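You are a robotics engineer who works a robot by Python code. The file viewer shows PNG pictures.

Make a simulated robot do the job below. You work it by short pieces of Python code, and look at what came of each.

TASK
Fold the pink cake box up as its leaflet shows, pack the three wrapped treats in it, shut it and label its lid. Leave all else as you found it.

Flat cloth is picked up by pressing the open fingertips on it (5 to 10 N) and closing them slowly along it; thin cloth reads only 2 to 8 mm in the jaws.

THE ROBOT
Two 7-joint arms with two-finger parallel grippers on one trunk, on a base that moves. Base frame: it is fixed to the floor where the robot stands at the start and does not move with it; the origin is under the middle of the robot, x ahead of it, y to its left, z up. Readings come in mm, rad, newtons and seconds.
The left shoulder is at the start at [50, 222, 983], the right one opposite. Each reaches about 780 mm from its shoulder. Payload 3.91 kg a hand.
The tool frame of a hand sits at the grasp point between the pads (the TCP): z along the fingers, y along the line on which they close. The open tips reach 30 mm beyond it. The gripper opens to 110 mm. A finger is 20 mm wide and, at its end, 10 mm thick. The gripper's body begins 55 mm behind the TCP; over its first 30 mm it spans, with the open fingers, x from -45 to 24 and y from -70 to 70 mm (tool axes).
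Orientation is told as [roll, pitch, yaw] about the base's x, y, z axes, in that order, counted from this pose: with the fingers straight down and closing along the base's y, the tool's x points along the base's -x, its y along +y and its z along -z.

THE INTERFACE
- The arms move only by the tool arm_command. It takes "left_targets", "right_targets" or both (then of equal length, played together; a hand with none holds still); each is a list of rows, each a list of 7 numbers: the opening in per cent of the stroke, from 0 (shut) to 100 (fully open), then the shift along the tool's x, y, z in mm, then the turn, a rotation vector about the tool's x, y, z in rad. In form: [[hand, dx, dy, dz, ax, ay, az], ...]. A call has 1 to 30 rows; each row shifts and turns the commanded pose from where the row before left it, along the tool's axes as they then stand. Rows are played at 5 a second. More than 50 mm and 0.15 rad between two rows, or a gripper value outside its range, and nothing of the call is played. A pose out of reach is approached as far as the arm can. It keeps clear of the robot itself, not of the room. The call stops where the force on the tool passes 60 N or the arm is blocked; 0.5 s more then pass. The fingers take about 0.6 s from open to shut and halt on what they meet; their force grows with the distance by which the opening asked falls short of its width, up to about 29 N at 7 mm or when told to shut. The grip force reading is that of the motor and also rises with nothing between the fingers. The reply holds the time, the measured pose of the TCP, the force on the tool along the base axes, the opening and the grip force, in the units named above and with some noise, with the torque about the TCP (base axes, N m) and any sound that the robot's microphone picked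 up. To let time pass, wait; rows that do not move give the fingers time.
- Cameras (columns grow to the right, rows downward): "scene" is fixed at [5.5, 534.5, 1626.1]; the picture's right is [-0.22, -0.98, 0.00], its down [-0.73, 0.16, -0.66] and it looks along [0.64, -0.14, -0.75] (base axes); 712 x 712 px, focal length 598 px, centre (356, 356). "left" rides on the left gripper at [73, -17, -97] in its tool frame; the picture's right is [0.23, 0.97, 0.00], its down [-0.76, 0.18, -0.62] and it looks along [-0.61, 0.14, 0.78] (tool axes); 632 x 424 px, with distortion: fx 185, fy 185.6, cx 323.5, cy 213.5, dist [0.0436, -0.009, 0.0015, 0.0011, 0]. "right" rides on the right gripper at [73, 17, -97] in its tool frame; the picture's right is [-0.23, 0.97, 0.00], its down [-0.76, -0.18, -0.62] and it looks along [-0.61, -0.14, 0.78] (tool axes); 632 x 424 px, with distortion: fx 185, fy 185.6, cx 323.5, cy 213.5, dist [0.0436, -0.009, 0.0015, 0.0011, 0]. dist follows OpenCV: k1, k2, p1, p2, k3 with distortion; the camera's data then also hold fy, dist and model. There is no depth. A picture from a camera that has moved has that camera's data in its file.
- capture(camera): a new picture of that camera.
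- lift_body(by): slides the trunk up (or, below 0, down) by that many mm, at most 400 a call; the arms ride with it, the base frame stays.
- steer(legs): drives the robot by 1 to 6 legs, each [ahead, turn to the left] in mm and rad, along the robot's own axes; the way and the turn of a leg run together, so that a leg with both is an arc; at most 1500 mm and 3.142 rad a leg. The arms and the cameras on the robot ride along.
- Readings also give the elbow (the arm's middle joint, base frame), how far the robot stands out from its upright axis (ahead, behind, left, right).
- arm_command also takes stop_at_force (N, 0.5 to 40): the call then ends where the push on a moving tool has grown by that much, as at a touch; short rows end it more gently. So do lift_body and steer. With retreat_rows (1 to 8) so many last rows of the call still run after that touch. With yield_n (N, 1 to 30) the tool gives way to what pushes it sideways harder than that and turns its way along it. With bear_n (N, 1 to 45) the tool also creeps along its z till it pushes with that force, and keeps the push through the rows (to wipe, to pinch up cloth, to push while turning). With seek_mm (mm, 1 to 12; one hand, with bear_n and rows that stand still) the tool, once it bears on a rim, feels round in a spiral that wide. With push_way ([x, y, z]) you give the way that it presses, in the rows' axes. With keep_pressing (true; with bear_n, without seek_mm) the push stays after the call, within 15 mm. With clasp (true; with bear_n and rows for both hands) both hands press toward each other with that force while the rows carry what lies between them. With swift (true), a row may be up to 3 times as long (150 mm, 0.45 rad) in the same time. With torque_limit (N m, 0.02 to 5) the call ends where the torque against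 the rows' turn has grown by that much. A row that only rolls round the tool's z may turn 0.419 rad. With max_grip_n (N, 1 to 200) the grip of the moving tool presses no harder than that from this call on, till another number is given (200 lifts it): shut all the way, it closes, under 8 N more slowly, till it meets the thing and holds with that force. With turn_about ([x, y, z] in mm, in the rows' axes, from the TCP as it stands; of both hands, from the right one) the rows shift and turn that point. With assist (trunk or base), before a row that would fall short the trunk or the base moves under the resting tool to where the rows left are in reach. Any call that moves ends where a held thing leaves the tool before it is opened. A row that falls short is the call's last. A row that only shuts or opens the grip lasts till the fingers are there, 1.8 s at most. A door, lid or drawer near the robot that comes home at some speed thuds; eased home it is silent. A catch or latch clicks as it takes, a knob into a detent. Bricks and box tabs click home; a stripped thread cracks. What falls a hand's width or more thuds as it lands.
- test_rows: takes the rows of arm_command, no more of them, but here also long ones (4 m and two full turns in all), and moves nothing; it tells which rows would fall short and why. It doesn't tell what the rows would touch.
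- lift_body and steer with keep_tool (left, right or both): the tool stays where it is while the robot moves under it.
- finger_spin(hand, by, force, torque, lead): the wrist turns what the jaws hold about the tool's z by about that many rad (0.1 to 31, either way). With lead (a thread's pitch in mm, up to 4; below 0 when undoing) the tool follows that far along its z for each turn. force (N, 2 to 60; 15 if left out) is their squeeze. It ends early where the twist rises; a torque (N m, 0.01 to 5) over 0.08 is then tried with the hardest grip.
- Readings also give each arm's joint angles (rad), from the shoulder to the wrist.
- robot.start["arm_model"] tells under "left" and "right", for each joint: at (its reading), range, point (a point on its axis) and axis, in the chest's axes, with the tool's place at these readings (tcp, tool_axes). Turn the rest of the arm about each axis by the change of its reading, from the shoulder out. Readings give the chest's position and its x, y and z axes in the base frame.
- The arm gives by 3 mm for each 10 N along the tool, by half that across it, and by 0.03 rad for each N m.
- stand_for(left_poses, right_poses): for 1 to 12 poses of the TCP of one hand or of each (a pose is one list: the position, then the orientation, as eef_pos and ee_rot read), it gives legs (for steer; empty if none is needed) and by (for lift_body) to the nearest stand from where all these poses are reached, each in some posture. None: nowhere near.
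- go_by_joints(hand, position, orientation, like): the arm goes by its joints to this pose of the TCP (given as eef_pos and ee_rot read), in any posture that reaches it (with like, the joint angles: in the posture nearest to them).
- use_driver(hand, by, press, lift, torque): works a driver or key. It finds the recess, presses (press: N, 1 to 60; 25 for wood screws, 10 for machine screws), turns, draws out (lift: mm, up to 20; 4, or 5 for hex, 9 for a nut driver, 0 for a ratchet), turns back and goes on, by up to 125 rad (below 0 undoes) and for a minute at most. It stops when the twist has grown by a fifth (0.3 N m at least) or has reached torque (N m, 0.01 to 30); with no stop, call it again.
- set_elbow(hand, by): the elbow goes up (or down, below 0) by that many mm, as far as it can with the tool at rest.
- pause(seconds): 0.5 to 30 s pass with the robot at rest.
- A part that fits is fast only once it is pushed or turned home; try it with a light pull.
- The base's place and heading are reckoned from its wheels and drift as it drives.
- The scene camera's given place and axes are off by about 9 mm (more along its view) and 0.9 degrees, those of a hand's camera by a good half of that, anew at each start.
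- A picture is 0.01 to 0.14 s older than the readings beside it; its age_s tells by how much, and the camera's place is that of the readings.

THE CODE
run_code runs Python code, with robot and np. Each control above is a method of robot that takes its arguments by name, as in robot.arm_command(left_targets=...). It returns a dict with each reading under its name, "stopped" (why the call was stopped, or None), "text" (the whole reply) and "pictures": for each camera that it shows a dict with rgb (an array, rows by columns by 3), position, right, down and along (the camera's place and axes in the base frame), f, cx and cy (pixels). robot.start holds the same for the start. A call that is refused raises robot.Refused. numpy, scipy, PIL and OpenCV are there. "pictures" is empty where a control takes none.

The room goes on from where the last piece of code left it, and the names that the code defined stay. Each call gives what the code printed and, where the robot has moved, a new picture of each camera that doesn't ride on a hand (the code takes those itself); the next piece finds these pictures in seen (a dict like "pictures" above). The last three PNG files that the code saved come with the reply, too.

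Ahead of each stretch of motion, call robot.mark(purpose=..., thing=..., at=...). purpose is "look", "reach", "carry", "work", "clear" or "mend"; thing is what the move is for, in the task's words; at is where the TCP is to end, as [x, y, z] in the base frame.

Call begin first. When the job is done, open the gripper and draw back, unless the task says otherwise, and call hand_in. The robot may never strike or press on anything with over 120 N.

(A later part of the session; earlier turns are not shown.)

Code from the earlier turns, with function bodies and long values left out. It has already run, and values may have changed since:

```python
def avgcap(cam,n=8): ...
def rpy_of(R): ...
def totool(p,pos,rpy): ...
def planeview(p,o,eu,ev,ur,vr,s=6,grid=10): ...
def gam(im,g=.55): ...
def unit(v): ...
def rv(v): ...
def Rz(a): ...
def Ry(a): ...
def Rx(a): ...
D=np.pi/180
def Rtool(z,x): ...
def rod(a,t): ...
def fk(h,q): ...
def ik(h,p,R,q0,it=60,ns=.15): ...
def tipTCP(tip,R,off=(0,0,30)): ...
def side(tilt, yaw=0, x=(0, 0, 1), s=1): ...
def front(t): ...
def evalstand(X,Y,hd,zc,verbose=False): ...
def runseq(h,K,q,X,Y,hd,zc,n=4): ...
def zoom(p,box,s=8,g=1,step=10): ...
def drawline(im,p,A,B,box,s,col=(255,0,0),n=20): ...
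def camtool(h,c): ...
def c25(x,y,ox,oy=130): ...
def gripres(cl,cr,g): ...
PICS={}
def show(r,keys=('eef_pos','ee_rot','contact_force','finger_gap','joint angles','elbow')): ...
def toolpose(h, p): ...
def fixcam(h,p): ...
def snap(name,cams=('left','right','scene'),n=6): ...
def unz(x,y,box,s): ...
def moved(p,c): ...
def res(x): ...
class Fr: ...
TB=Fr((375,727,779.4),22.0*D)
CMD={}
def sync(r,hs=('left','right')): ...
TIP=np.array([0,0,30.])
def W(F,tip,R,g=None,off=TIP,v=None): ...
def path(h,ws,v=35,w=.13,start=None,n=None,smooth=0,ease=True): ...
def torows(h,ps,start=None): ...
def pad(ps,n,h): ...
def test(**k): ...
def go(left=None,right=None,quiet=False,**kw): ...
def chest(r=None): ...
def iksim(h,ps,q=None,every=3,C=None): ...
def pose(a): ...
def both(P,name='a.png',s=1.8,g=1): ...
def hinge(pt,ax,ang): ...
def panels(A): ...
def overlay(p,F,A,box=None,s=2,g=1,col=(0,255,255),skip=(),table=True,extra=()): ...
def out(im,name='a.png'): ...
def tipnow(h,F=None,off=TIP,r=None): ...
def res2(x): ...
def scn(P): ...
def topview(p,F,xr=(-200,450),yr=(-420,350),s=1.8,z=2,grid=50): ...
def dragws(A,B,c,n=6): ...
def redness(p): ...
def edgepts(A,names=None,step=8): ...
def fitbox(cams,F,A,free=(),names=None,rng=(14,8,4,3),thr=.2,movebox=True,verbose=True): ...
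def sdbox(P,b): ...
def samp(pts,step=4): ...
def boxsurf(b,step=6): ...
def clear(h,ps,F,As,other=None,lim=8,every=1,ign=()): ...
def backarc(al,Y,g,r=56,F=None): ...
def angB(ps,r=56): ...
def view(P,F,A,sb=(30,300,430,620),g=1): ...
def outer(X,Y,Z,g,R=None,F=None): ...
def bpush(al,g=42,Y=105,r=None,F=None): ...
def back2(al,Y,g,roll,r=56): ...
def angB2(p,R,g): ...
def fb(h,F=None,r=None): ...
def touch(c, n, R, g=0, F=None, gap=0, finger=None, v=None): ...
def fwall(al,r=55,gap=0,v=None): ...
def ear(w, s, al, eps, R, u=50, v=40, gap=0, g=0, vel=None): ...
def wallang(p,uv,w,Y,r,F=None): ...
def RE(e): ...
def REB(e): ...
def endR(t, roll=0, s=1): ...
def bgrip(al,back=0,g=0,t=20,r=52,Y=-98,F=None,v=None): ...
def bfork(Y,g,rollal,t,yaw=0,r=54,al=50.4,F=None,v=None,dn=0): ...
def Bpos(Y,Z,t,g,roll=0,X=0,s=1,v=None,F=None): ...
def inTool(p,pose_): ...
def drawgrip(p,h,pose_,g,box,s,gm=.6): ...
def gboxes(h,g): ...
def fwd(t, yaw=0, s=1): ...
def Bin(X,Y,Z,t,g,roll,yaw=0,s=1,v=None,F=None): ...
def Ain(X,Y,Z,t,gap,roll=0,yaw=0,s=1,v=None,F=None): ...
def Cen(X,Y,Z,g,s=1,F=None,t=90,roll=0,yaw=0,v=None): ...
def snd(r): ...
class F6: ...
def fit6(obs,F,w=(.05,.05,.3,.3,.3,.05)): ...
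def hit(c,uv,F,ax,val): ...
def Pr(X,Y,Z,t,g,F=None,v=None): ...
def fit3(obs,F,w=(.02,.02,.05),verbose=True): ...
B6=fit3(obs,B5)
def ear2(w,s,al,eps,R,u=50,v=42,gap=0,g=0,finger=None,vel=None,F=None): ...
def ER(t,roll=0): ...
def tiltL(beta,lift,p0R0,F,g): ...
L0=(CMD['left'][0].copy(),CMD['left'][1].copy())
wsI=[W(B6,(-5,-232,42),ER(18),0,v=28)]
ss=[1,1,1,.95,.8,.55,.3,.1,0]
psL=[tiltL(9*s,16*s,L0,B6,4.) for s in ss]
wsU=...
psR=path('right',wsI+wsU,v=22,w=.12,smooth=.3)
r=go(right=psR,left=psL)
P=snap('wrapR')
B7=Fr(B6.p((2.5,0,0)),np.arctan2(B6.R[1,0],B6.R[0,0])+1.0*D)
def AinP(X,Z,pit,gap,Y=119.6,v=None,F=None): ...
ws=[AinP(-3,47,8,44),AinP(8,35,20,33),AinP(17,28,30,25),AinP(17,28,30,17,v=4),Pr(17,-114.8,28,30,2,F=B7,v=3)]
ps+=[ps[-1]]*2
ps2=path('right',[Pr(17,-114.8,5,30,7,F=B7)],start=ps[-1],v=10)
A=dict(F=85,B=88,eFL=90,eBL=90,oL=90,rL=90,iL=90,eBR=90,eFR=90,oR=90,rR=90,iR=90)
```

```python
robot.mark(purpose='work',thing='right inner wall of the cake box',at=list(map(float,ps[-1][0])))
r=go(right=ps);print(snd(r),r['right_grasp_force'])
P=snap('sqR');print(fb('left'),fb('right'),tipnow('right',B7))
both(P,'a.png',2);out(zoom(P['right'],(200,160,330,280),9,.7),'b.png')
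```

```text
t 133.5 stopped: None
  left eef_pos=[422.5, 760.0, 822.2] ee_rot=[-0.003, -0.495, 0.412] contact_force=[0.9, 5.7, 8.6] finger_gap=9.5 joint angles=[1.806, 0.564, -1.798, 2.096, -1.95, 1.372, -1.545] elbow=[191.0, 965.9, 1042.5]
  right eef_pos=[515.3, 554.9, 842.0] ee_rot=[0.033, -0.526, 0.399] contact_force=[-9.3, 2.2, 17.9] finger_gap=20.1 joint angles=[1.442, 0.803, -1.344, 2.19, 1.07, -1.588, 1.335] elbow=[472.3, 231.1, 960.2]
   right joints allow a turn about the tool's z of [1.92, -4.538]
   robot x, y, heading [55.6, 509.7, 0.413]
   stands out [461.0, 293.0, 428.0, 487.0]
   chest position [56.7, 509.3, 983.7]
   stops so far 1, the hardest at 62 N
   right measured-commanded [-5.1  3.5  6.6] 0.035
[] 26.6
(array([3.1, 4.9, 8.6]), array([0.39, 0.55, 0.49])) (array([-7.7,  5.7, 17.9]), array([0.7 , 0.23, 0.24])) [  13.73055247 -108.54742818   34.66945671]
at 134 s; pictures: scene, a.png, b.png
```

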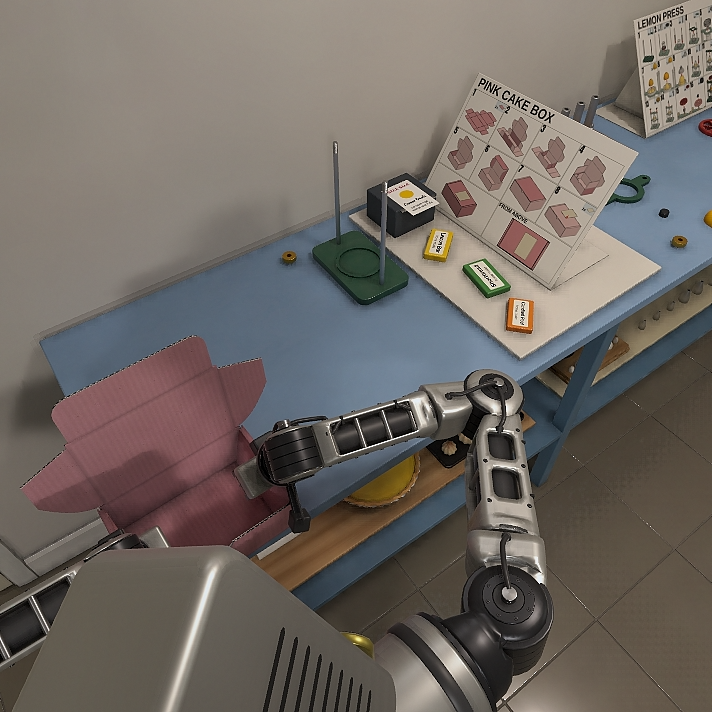

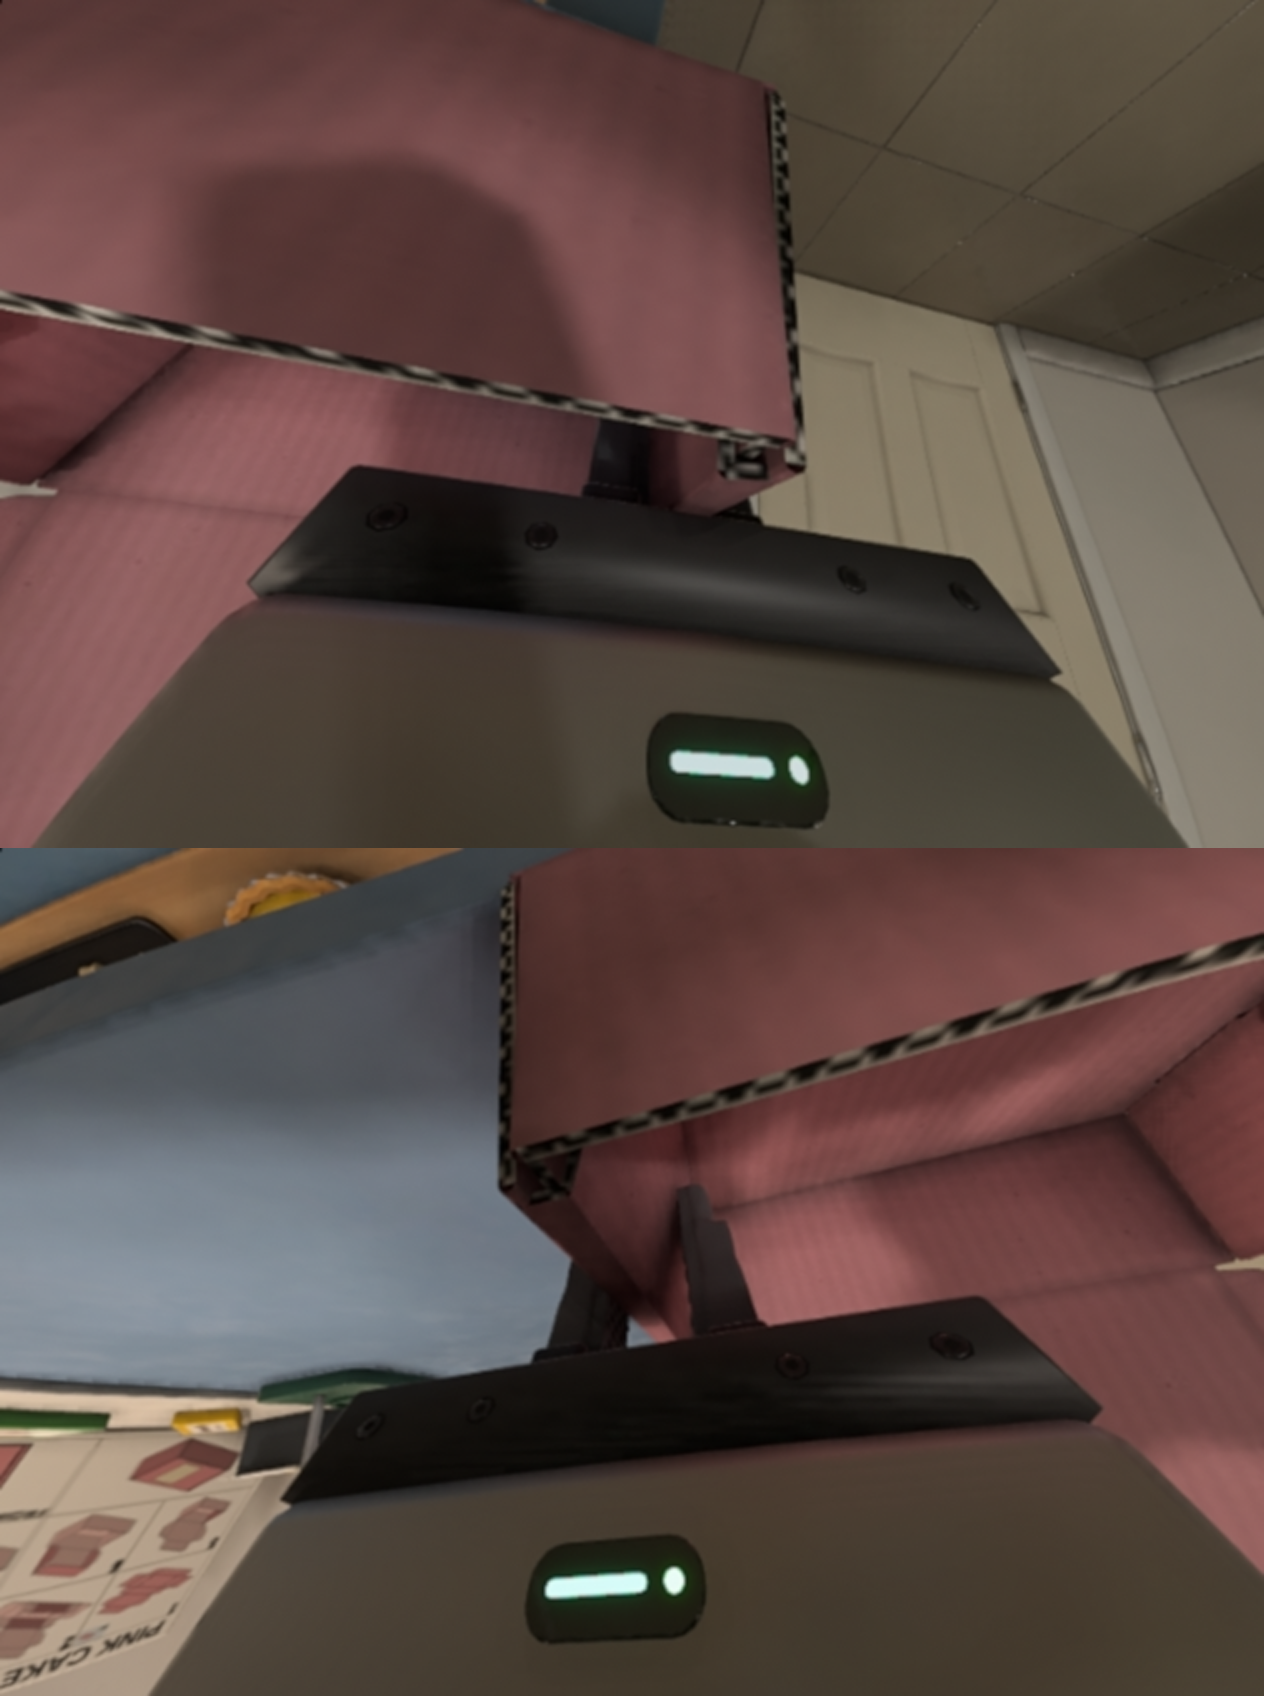

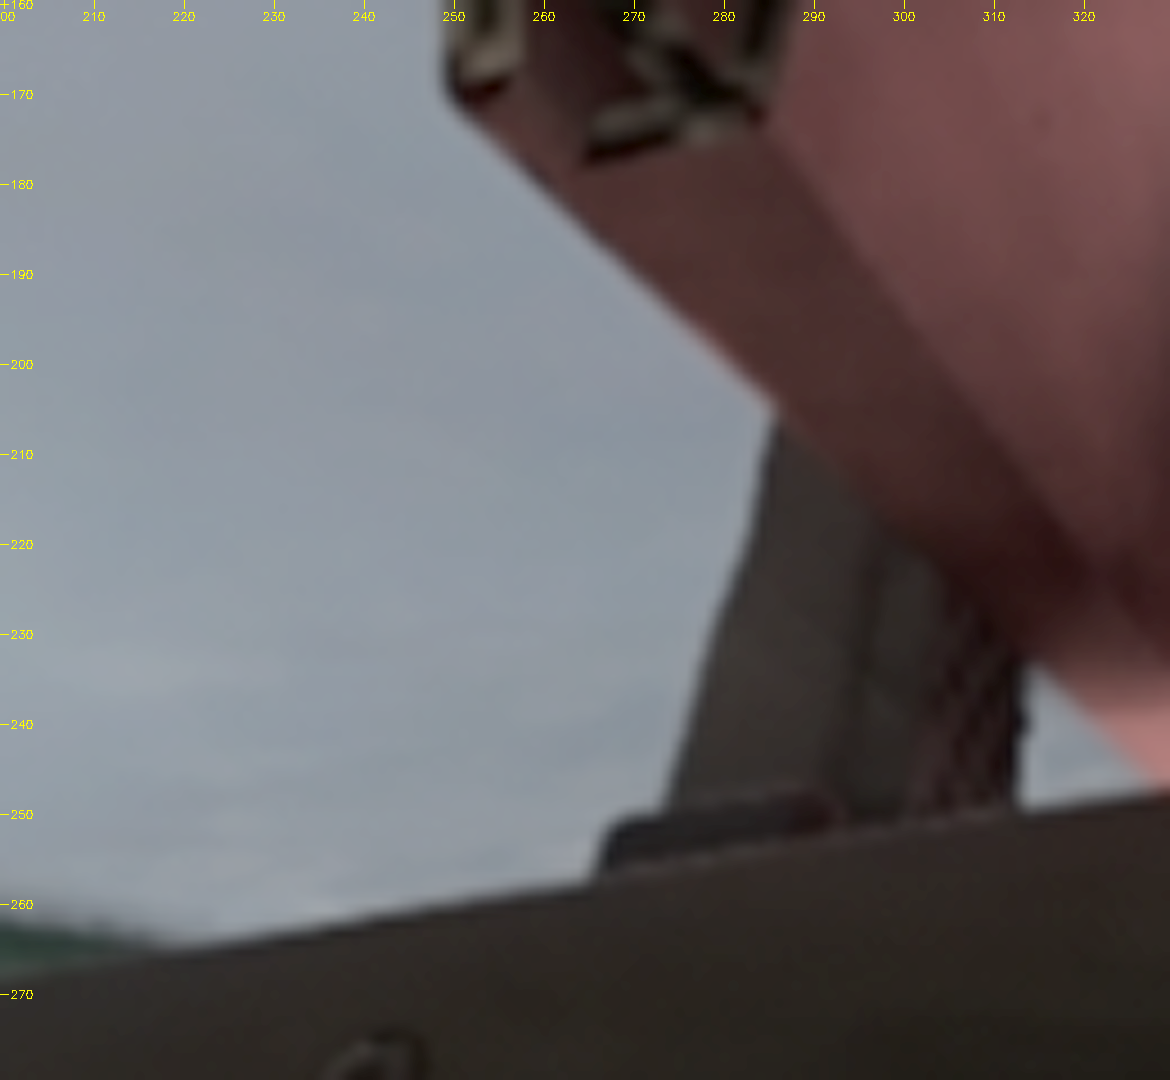

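```python
ps=path('right',[Pr(15,-111.5,37,30,0,F=B7),Pr(15,-113.3,37.5,30,0,F=B7,v=2)],v=6,ease=False);ps+=[ps[-1]]*2
robot.mark(purpose='work',thing='right inner wall of the cake box',at=list(map(float,ps[-1][0])))
r=go(right=ps);print(snd(r),r['right_grasp_force'])
P=snap('sqR2');print(fb('left'),fb('right'),tipnow('right',B7))
both(P,'a.png',2);out(zoom(P['right'],(225,120,335,220),10,.6),'b.png')
```

```text
t 134.6 stopped: None
  left eef_pos=[422.3, 759.5, 823.2] ee_rot=[-0.011, -0.494, 0.413] contact_force=[0.9, 2.7, 7.8] finger_gap=9.5 joint angles=[1.801, 0.567, -1.801, 2.101, -1.958, 1.363, -1.541] elbow=[190.8, 965.7, 1042.1]
  right eef_pos=[516.4, 553.7, 845.4] ee_rot=[0.023, -0.52, 0.397] contact_force=[-2.4, -0.2, 2.1] finger_gap=18.9 joint angles=[1.457, 0.799, -1.36, 2.192, 1.075, -1.597, 1.349] elbow=[477.0, 233.0, 967.7]
   right joints allow a turn about the tool's z of [1.92, -4.538]
   robot x, y, heading [55.7, 509.6, 0.412]
   stands out [461.0, 293.0, 429.0, 486.0]
   chest position [58.0, 510.5, 985.1]
   stops so far 1, the hardest at 62 N
   right measured-commanded [-1.6  1.7  0.5] 0.024
[] 22.2
(array([1.9, 2.1, 7.8]), array([0.15, 0.44, 0.39])) (array([-2.3,  0.8,  2.1]), array([ 0.56, -0.02,  0.17])) [  14.13272208 -110.40910769   37.97231045]
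at 135 s; pictures: scene, a.png, b.png
```

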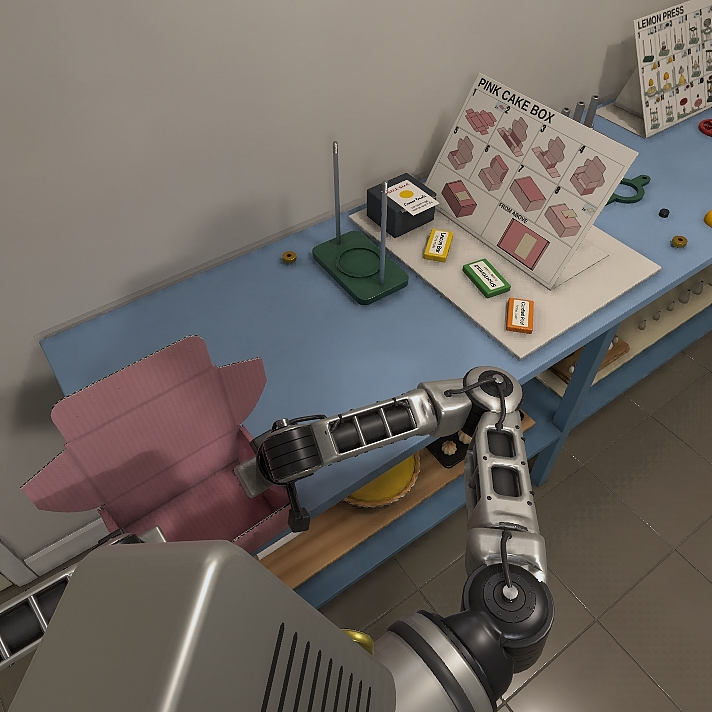

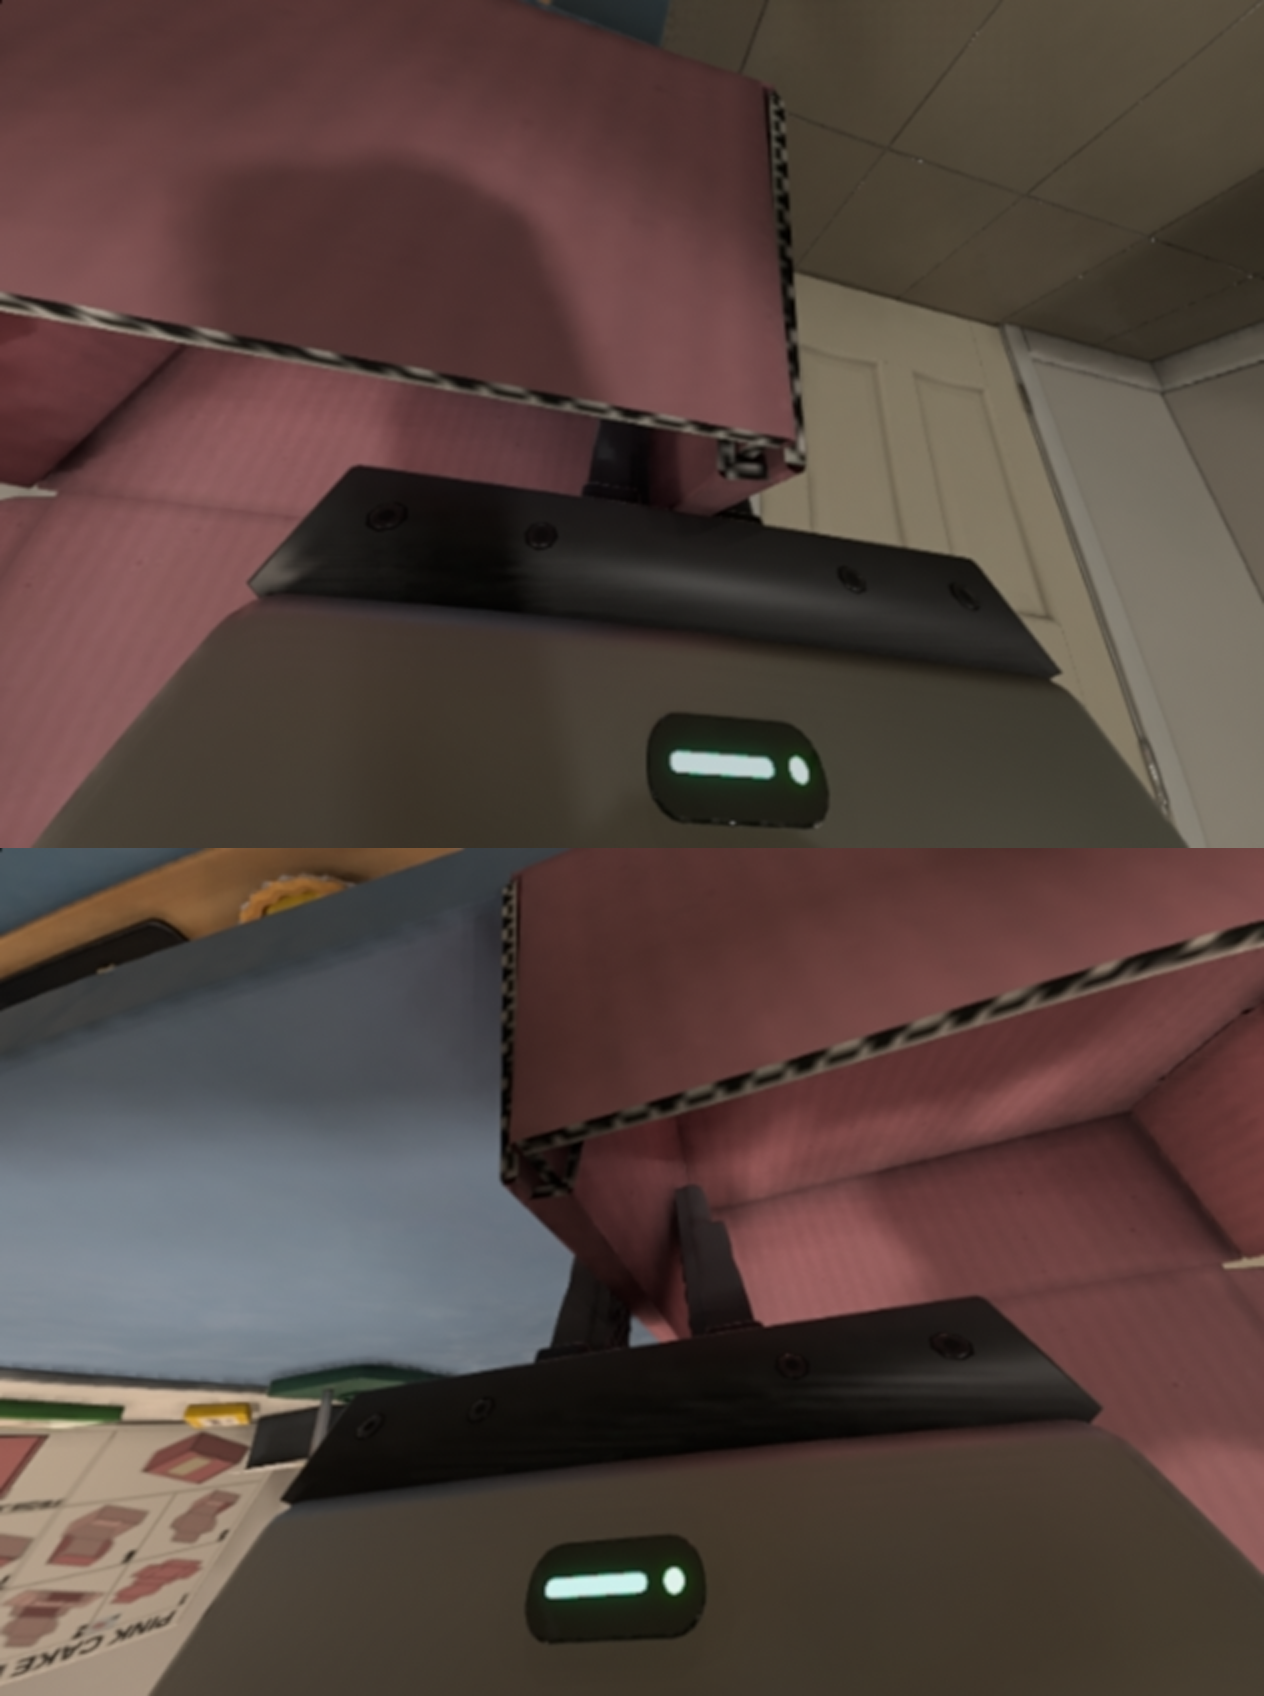

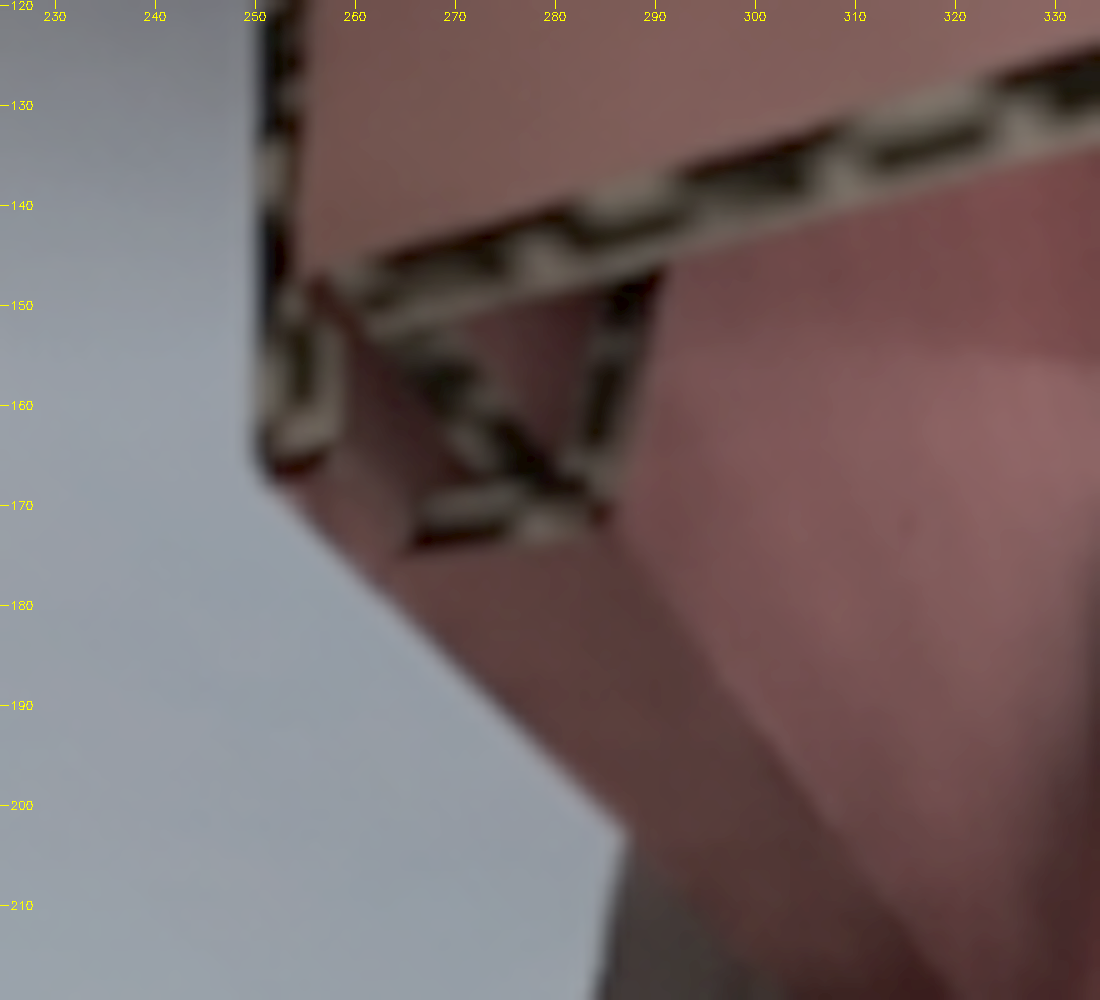

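```python
r=robot.pause(seconds=0.6);show(r);print(r['right_grasp_force'],fb('right'),fb('left'),tipnow('right',B7))
```

```text
t 135.2 stopped: None
  left eef_pos=[422.3, 759.5, 823.2] ee_rot=[-0.011, -0.494, 0.413] contact_force=[2.2, 2.5, 8.5] finger_gap=9.5 joint angles=[1.801, 0.567, -1.801, 2.101, -1.96, 1.363, -1.541] elbow=[190.8, 965.7, 1042.1]
  right eef_pos=[516.4, 553.7, 845.5] ee_rot=[0.02, -0.519, 0.394] contact_force=[-2.7, -1.0, 3.4] finger_gap=18.9 joint angles=[1.457, 0.799, -1.36, 2.192, 1.075, -1.597, 1.349] elbow=[477.0, 233.0, 967.7]
   robot x, y, heading [55.6, 509.6, 0.412]
   stands out [461.0, 293.0, 428.0, 486.0]
   chest position [58.0, 510.5, 985.1]
   stops so far 1, the hardest at 62 N
21.9 (array([-2.9,  0.2,  3.4]), array([ 0.51, -0.03,  0.14])) (array([3. , 1.4, 8.5]), array([0.19, 0.46, 0.36])) [  14.10947911 -110.54373887   38.05574095]
at 135 s; pictures: scene
```

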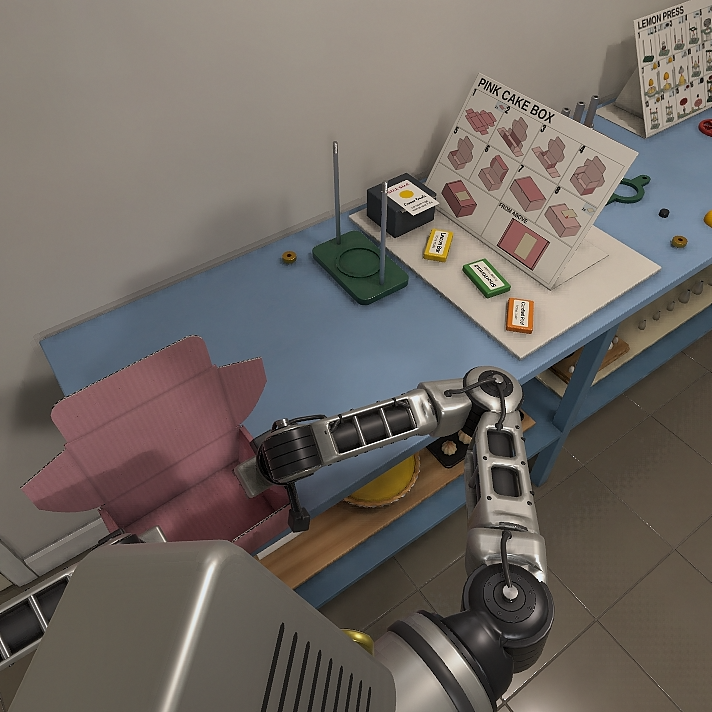

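```python
def Pr2(X,Y,Z,pit,rollx,g,F=None,v=None): return W(F or B7,(X,Y,Z),Rx(rollx*D)@front(pit),g,(0,0,30),v)
ps=path('right',[Pr2(14.5,-112.5,39,30,8,0)],n=4,ease=False)
ps[0]=(ps[0][0],ps[0][1],8.);ps+=[ps[-1]]*2
robot.mark(purpose='work',thing='right inner wall of the cake box',at=list(map(float,ps[-1][0])))
r=go(right=ps);print(snd(r),r['right_grasp_force'])
P=snap('sqR3');print(fb('left'),fb('right'),tipnow('right',B7))
both(P,'a.png',2);out(zoom(P['right'],(205,110,335,220),9,.6),'b.png')
```

```text
t 136.5 stopped: None
  left eef_pos=[422.4, 759.0, 823.3] ee_rot=[-0.003, -0.495, 0.412] contact_force=[0.9, 1.4, 9.7] finger_gap=9.5 joint angles=[1.803, 0.56, -1.801, 2.1, -1.958, 1.37, -1.539] elbow=[192.8, 966.2, 1042.8]
  right eef_pos=[518.2, 548.5, 844.2] ee_rot=[0.115, -0.517, 0.347] contact_force=[-1.1, -0.7, -2.4] finger_gap=12.4 joint angles=[1.422, 0.864, -1.323, 2.21, 1.089, -1.518, 1.342] elbow=[470.0, 213.7, 956.9]
   right joints allow a turn about the tool's z of [1.745, -4.538]
   robot x, y, heading [55.6, 509.6, 0.412]
   stands out [461.0, 293.0, 427.0, 500.0]
   chest position [58.1, 510.5, 985.0]
   stops so far 1, the hardest at 62 N
   right measured-commanded [-0.4 -0.7 -1.9] 0.041
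[] 27.8
(array([1.4, 0.9, 9.7]), array([0.38, 0.47, 0.4 ])) (array([-1.3, -0.2, -2.4]), array([-1.19, -0.08, -0.1 ])) [  13.76616954 -113.88897457   36.89308121]
at 137 s; pictures: scene, a.png, b.png
```

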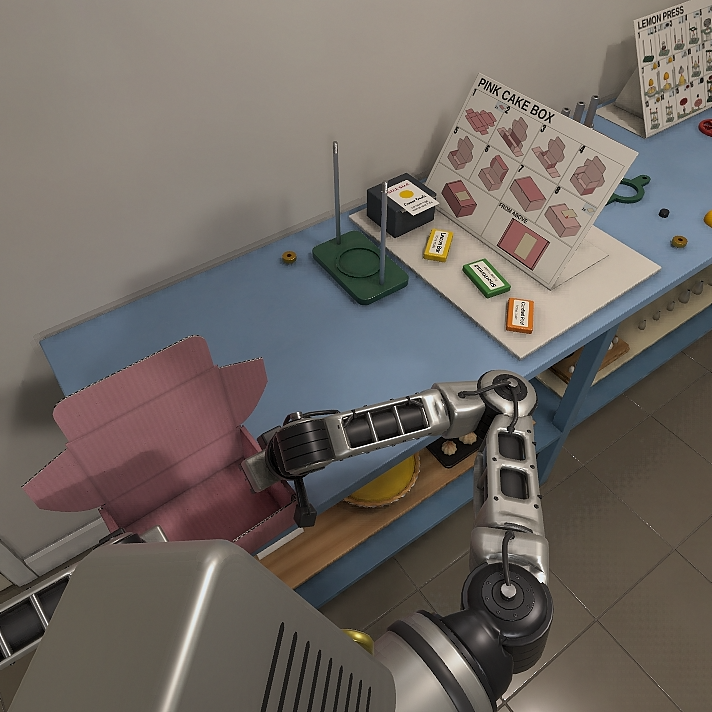

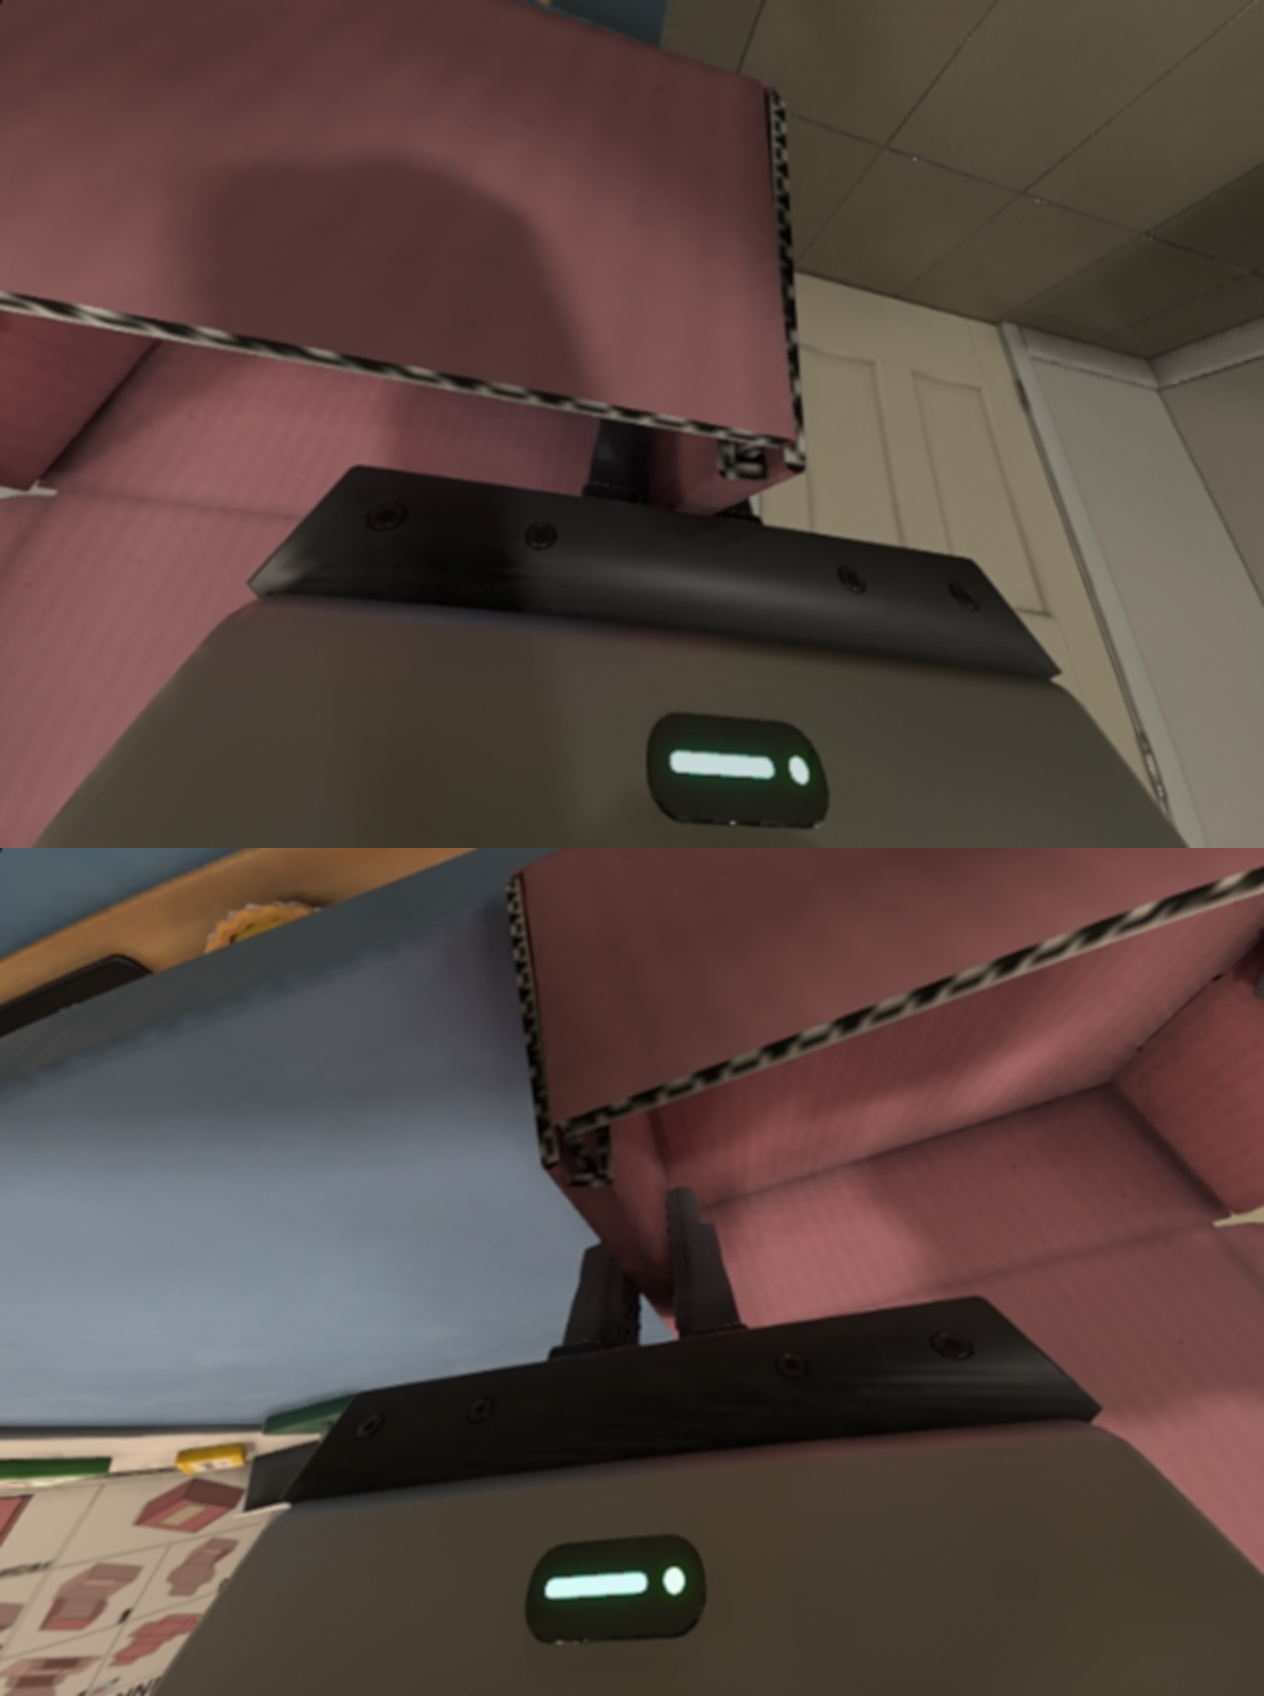

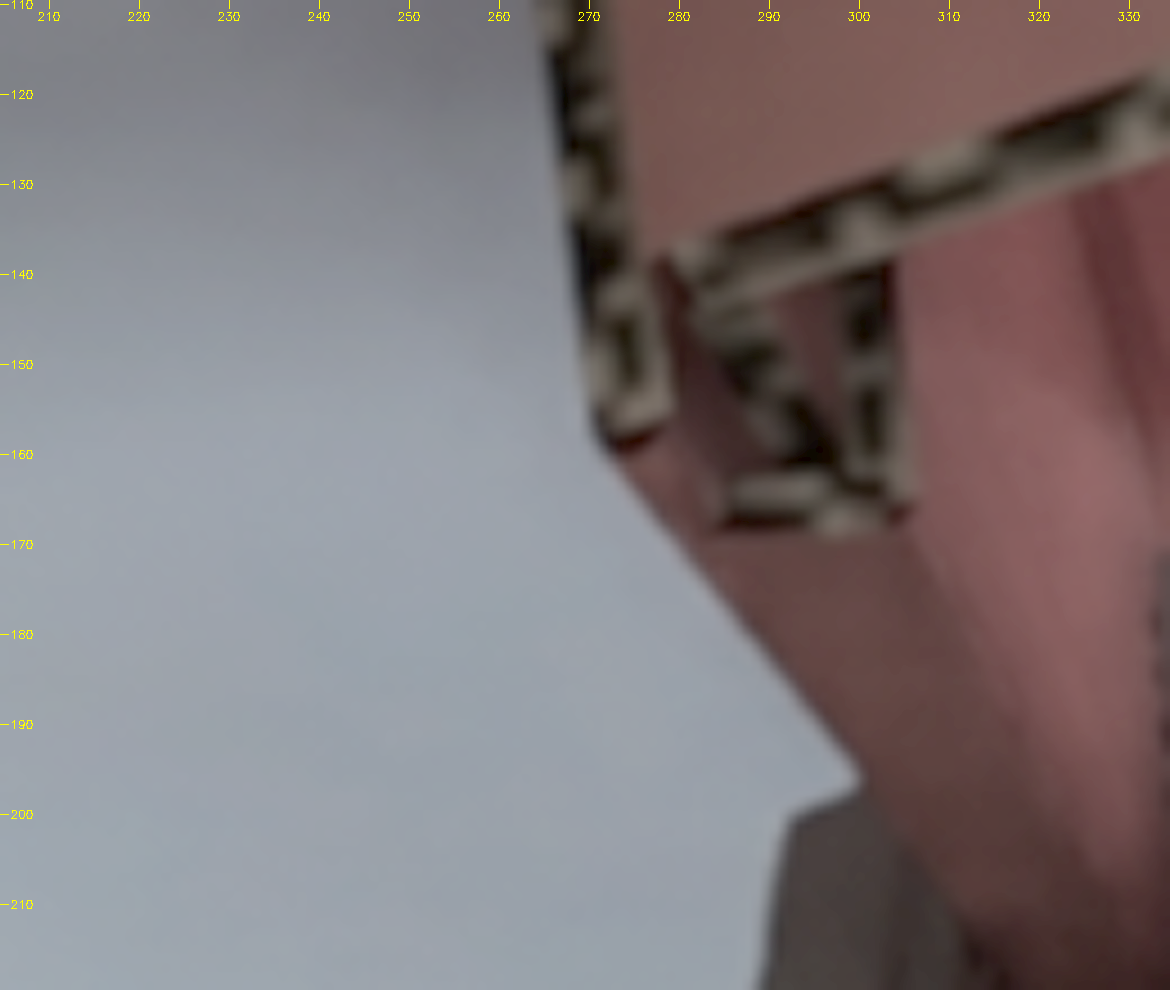

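```python
ps=path('right',[Pr2(14.5,-114.6,38,30,.5,0)],n=3,ease=False);ps+=[ps[-1]]*1
robot.mark(purpose='work',thing='right inner wall of the cake box',at=list(map(float,ps[-1][0])))
r=go(right=ps);print(snd(r),r['right_grasp_force'])
P=snap('sqR4');print(fb('left'),fb('right'),tipnow('right',B7))
out(zoom(P['right'],(205,110,335,220),9,.6),'b.png')
```

```text
t 137.9 stopped: None
  left eef_pos=[422.2, 759.4, 823.2] ee_rot=[-0.008, -0.496, 0.414] contact_force=[0.4, 3.3, 9.3] finger_gap=9.5 joint angles=[1.801, 0.565, -1.801, 2.101, -1.96, 1.365, -1.539] elbow=[191.2, 967.0, 1042.9]
  right eef_pos=[516.8, 549.9, 846.0] ee_rot=[0.003, -0.526, 0.405] contact_force=[-0.2, -5.1, 1.6] finger_gap=9.2 joint angles=[1.454, 0.803, -1.353, 2.194, 1.068, -1.611, 1.339] elbow=[475.2, 227.9, 964.4]
   right joints allow a turn about the tool's z of [1.92, -4.538]
   robot x, y, heading [55.7, 509.6, 0.412]
   stands out [461.0, 293.0, 428.0, 487.0]
   chest position [58.0, 510.1, 985.1]
   stops so far 1, the hardest at 62 N
   right measured-commanded [-1.3 -0.5  0.6] 0.012
[] 29.0
(array([1.7, 2.9, 9.3]), array([0.15, 0.46, 0.38])) (array([-2.2, -4.6,  1.6]), array([ 0.03, -0.12,  0.38])) [  13.194      -114.54836483   38.65544787]
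at 138 s; pictures: scene, b.png
```

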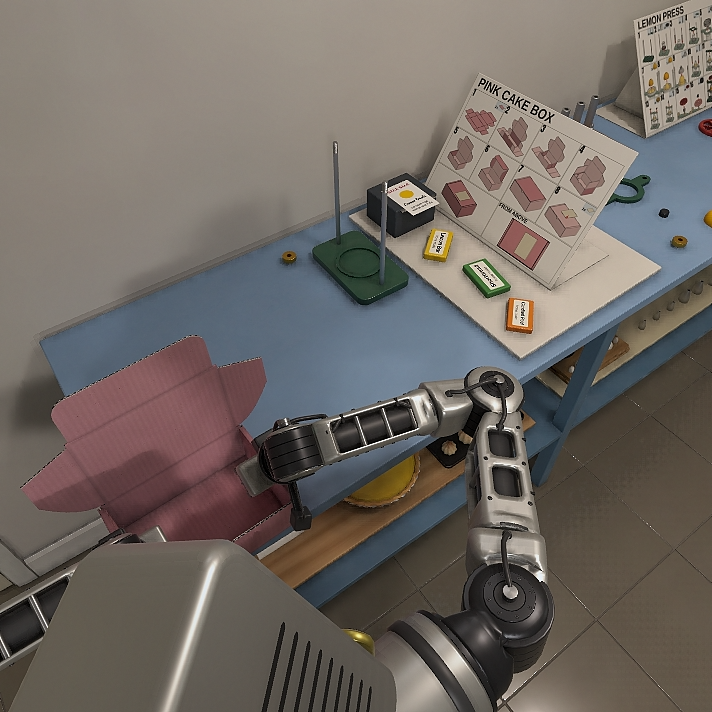

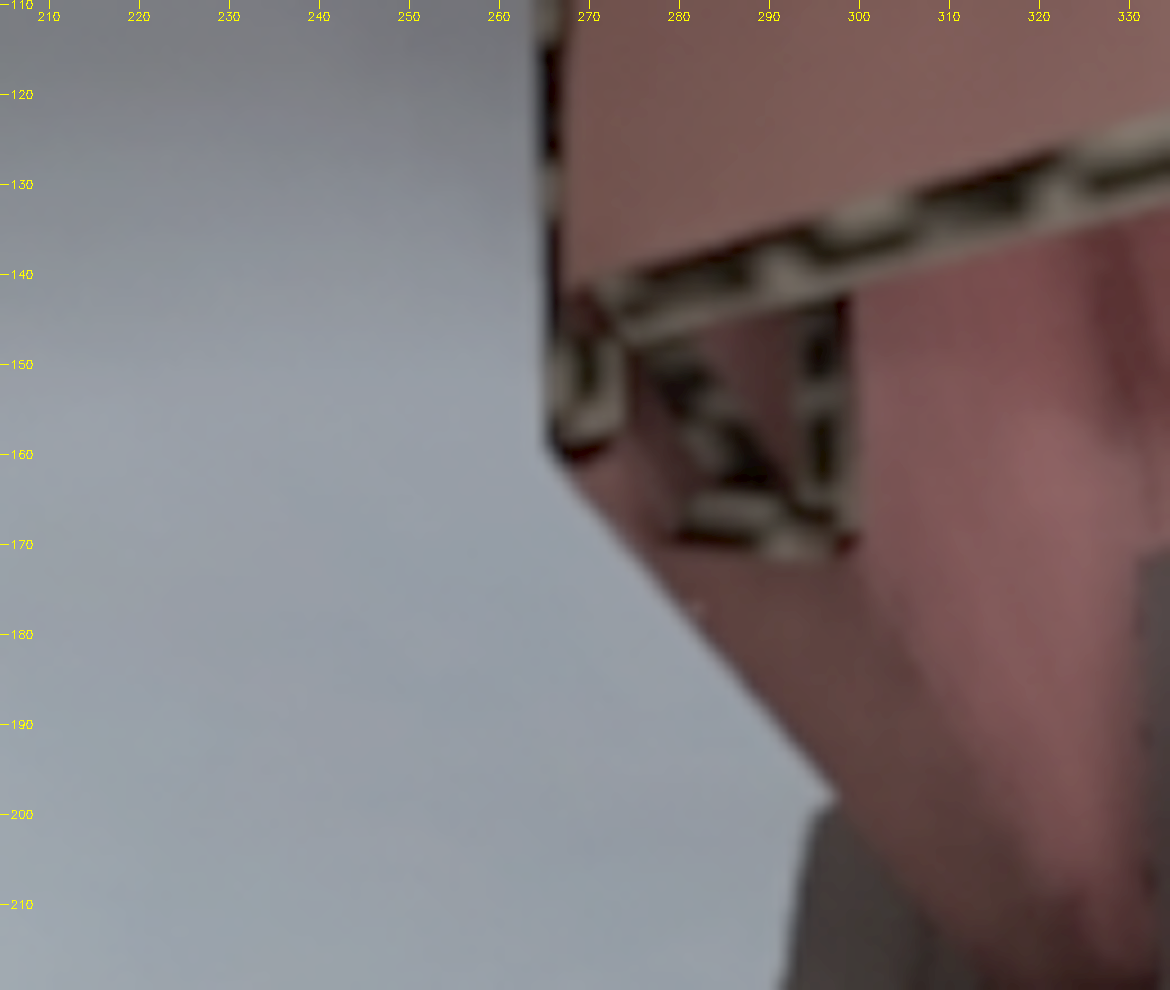

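```python
p0,R0,_=CMD['right']
ps=[(p0,R0,7.2)]+path('right',[Pr2(15,-115.5,18,30,0,7.2),Pr2(15,-115.5,-4,30,0,7.2,v=3)],v=5,ease=False,start=(p0,R0,7.2))
robot.mark(purpose='work',thing='tabs of the right inner wall',at=list(map(float,B7.p((0,-115.5,42)))))
r=go(right=ps,stop_at_force=40);print(snd(r),r['right_grasp_force'])
if r['stopped']: sync(r)
P=snap('prR');print(fb('left'),fb('right'),tipnow('right',B7))
out(zoom(P['right'],(205,170,335,280),9,.6),'b.png')
```

```text
t 142.7 stopped: stopped in row 13 (right hand): the force on the tool changed by as much as was asked; the commanded pose now lies on the row's line, as far along as the tool got
  left eef_pos=[422.9, 760.5, 823.1] ee_rot=[-0.002, -0.494, 0.412] contact_force=[0.1, -0.3, 1.7] finger_gap=9.5 joint angles=[1.805, 0.56, -1.801, 2.096, -1.953, 1.37, -1.543] elbow=[192.5, 967.4, 1044.0]
  right eef_pos=[519.4, 551.1, 823.2] ee_rot=[0.005, -0.505, 0.404] contact_force=[0.6, -1.1, 6.0] finger_gap=9.6 joint angles=[1.401, 0.806, -1.367, 2.18, 1.03, -1.585, 1.328] elbow=[470.2, 231.3, 952.9]
   right joints allow a turn about the tool's z of [2.094, -4.538]
   robot x, y, heading [55.6, 509.7, 0.413]
   stands out [462.0, 293.0, 427.0, 487.0]
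   chest position [58.1, 510.6, 984.6]
   heard click, click
   stops so far 1, the hardest at 62 N
   stopped in row 13 (right hand) the force on the tool changed by as much as was asked; the commanded pose now lies on the row's line, as far along as the tool got
   right measured-commanded [0. 0. 0.] 0.0
['heard: click, click'] 5.3
(array([-0. , -0.3,  1.7]), array([0.09, 0.1 , 0.01])) (array([ 0.1, -1.2,  6. ]), array([-0.02,  0.25,  0.06])) [  15.50722703 -114.40418414   15.54509396]
at 143 s; pictures: scene, b.png
```

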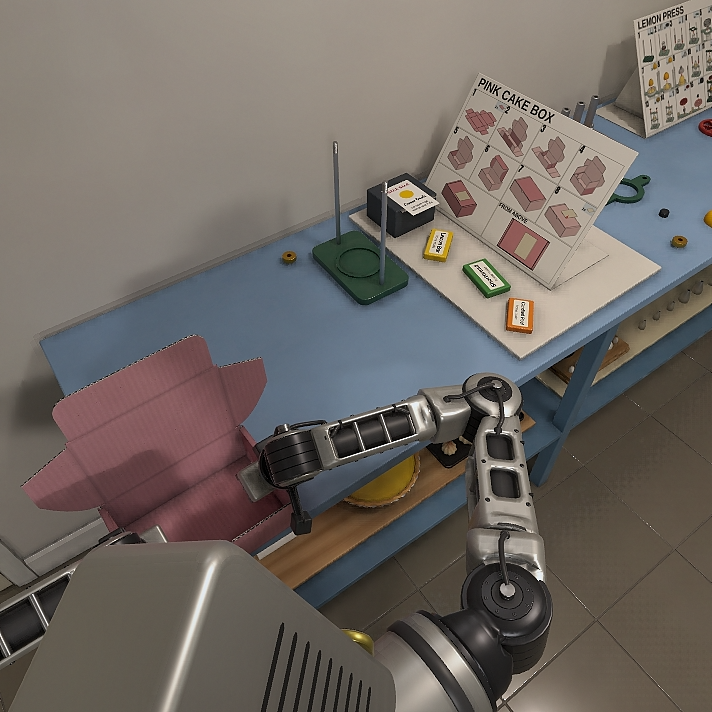

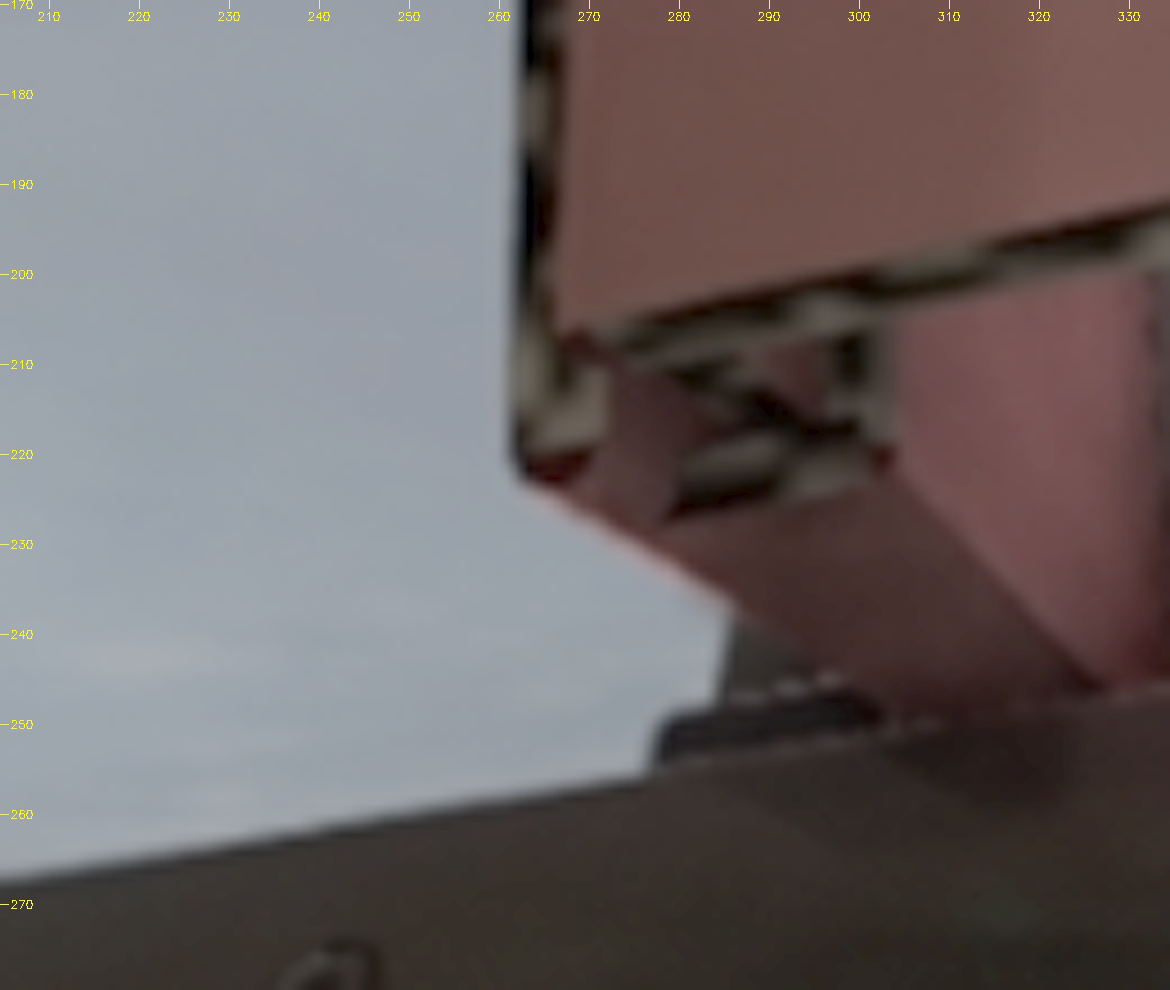

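```python
ps_=avgcap('scene',16);PICS['tabs']={'scene':ps_};S=scn(PICS['tabs'])
out(zoom(S,(350,160,560,350),6,1),'a.png')
out(zoom(S,(420,60,650,300),5.5,1),'b.png')
out(topview(S,TB,xr=(-20,640),yr=(-1150,60),s=1.15,z=0,grid=50),'c.png')
```

```text
at 143 s; pictures: a.png, b.png, c.png
```

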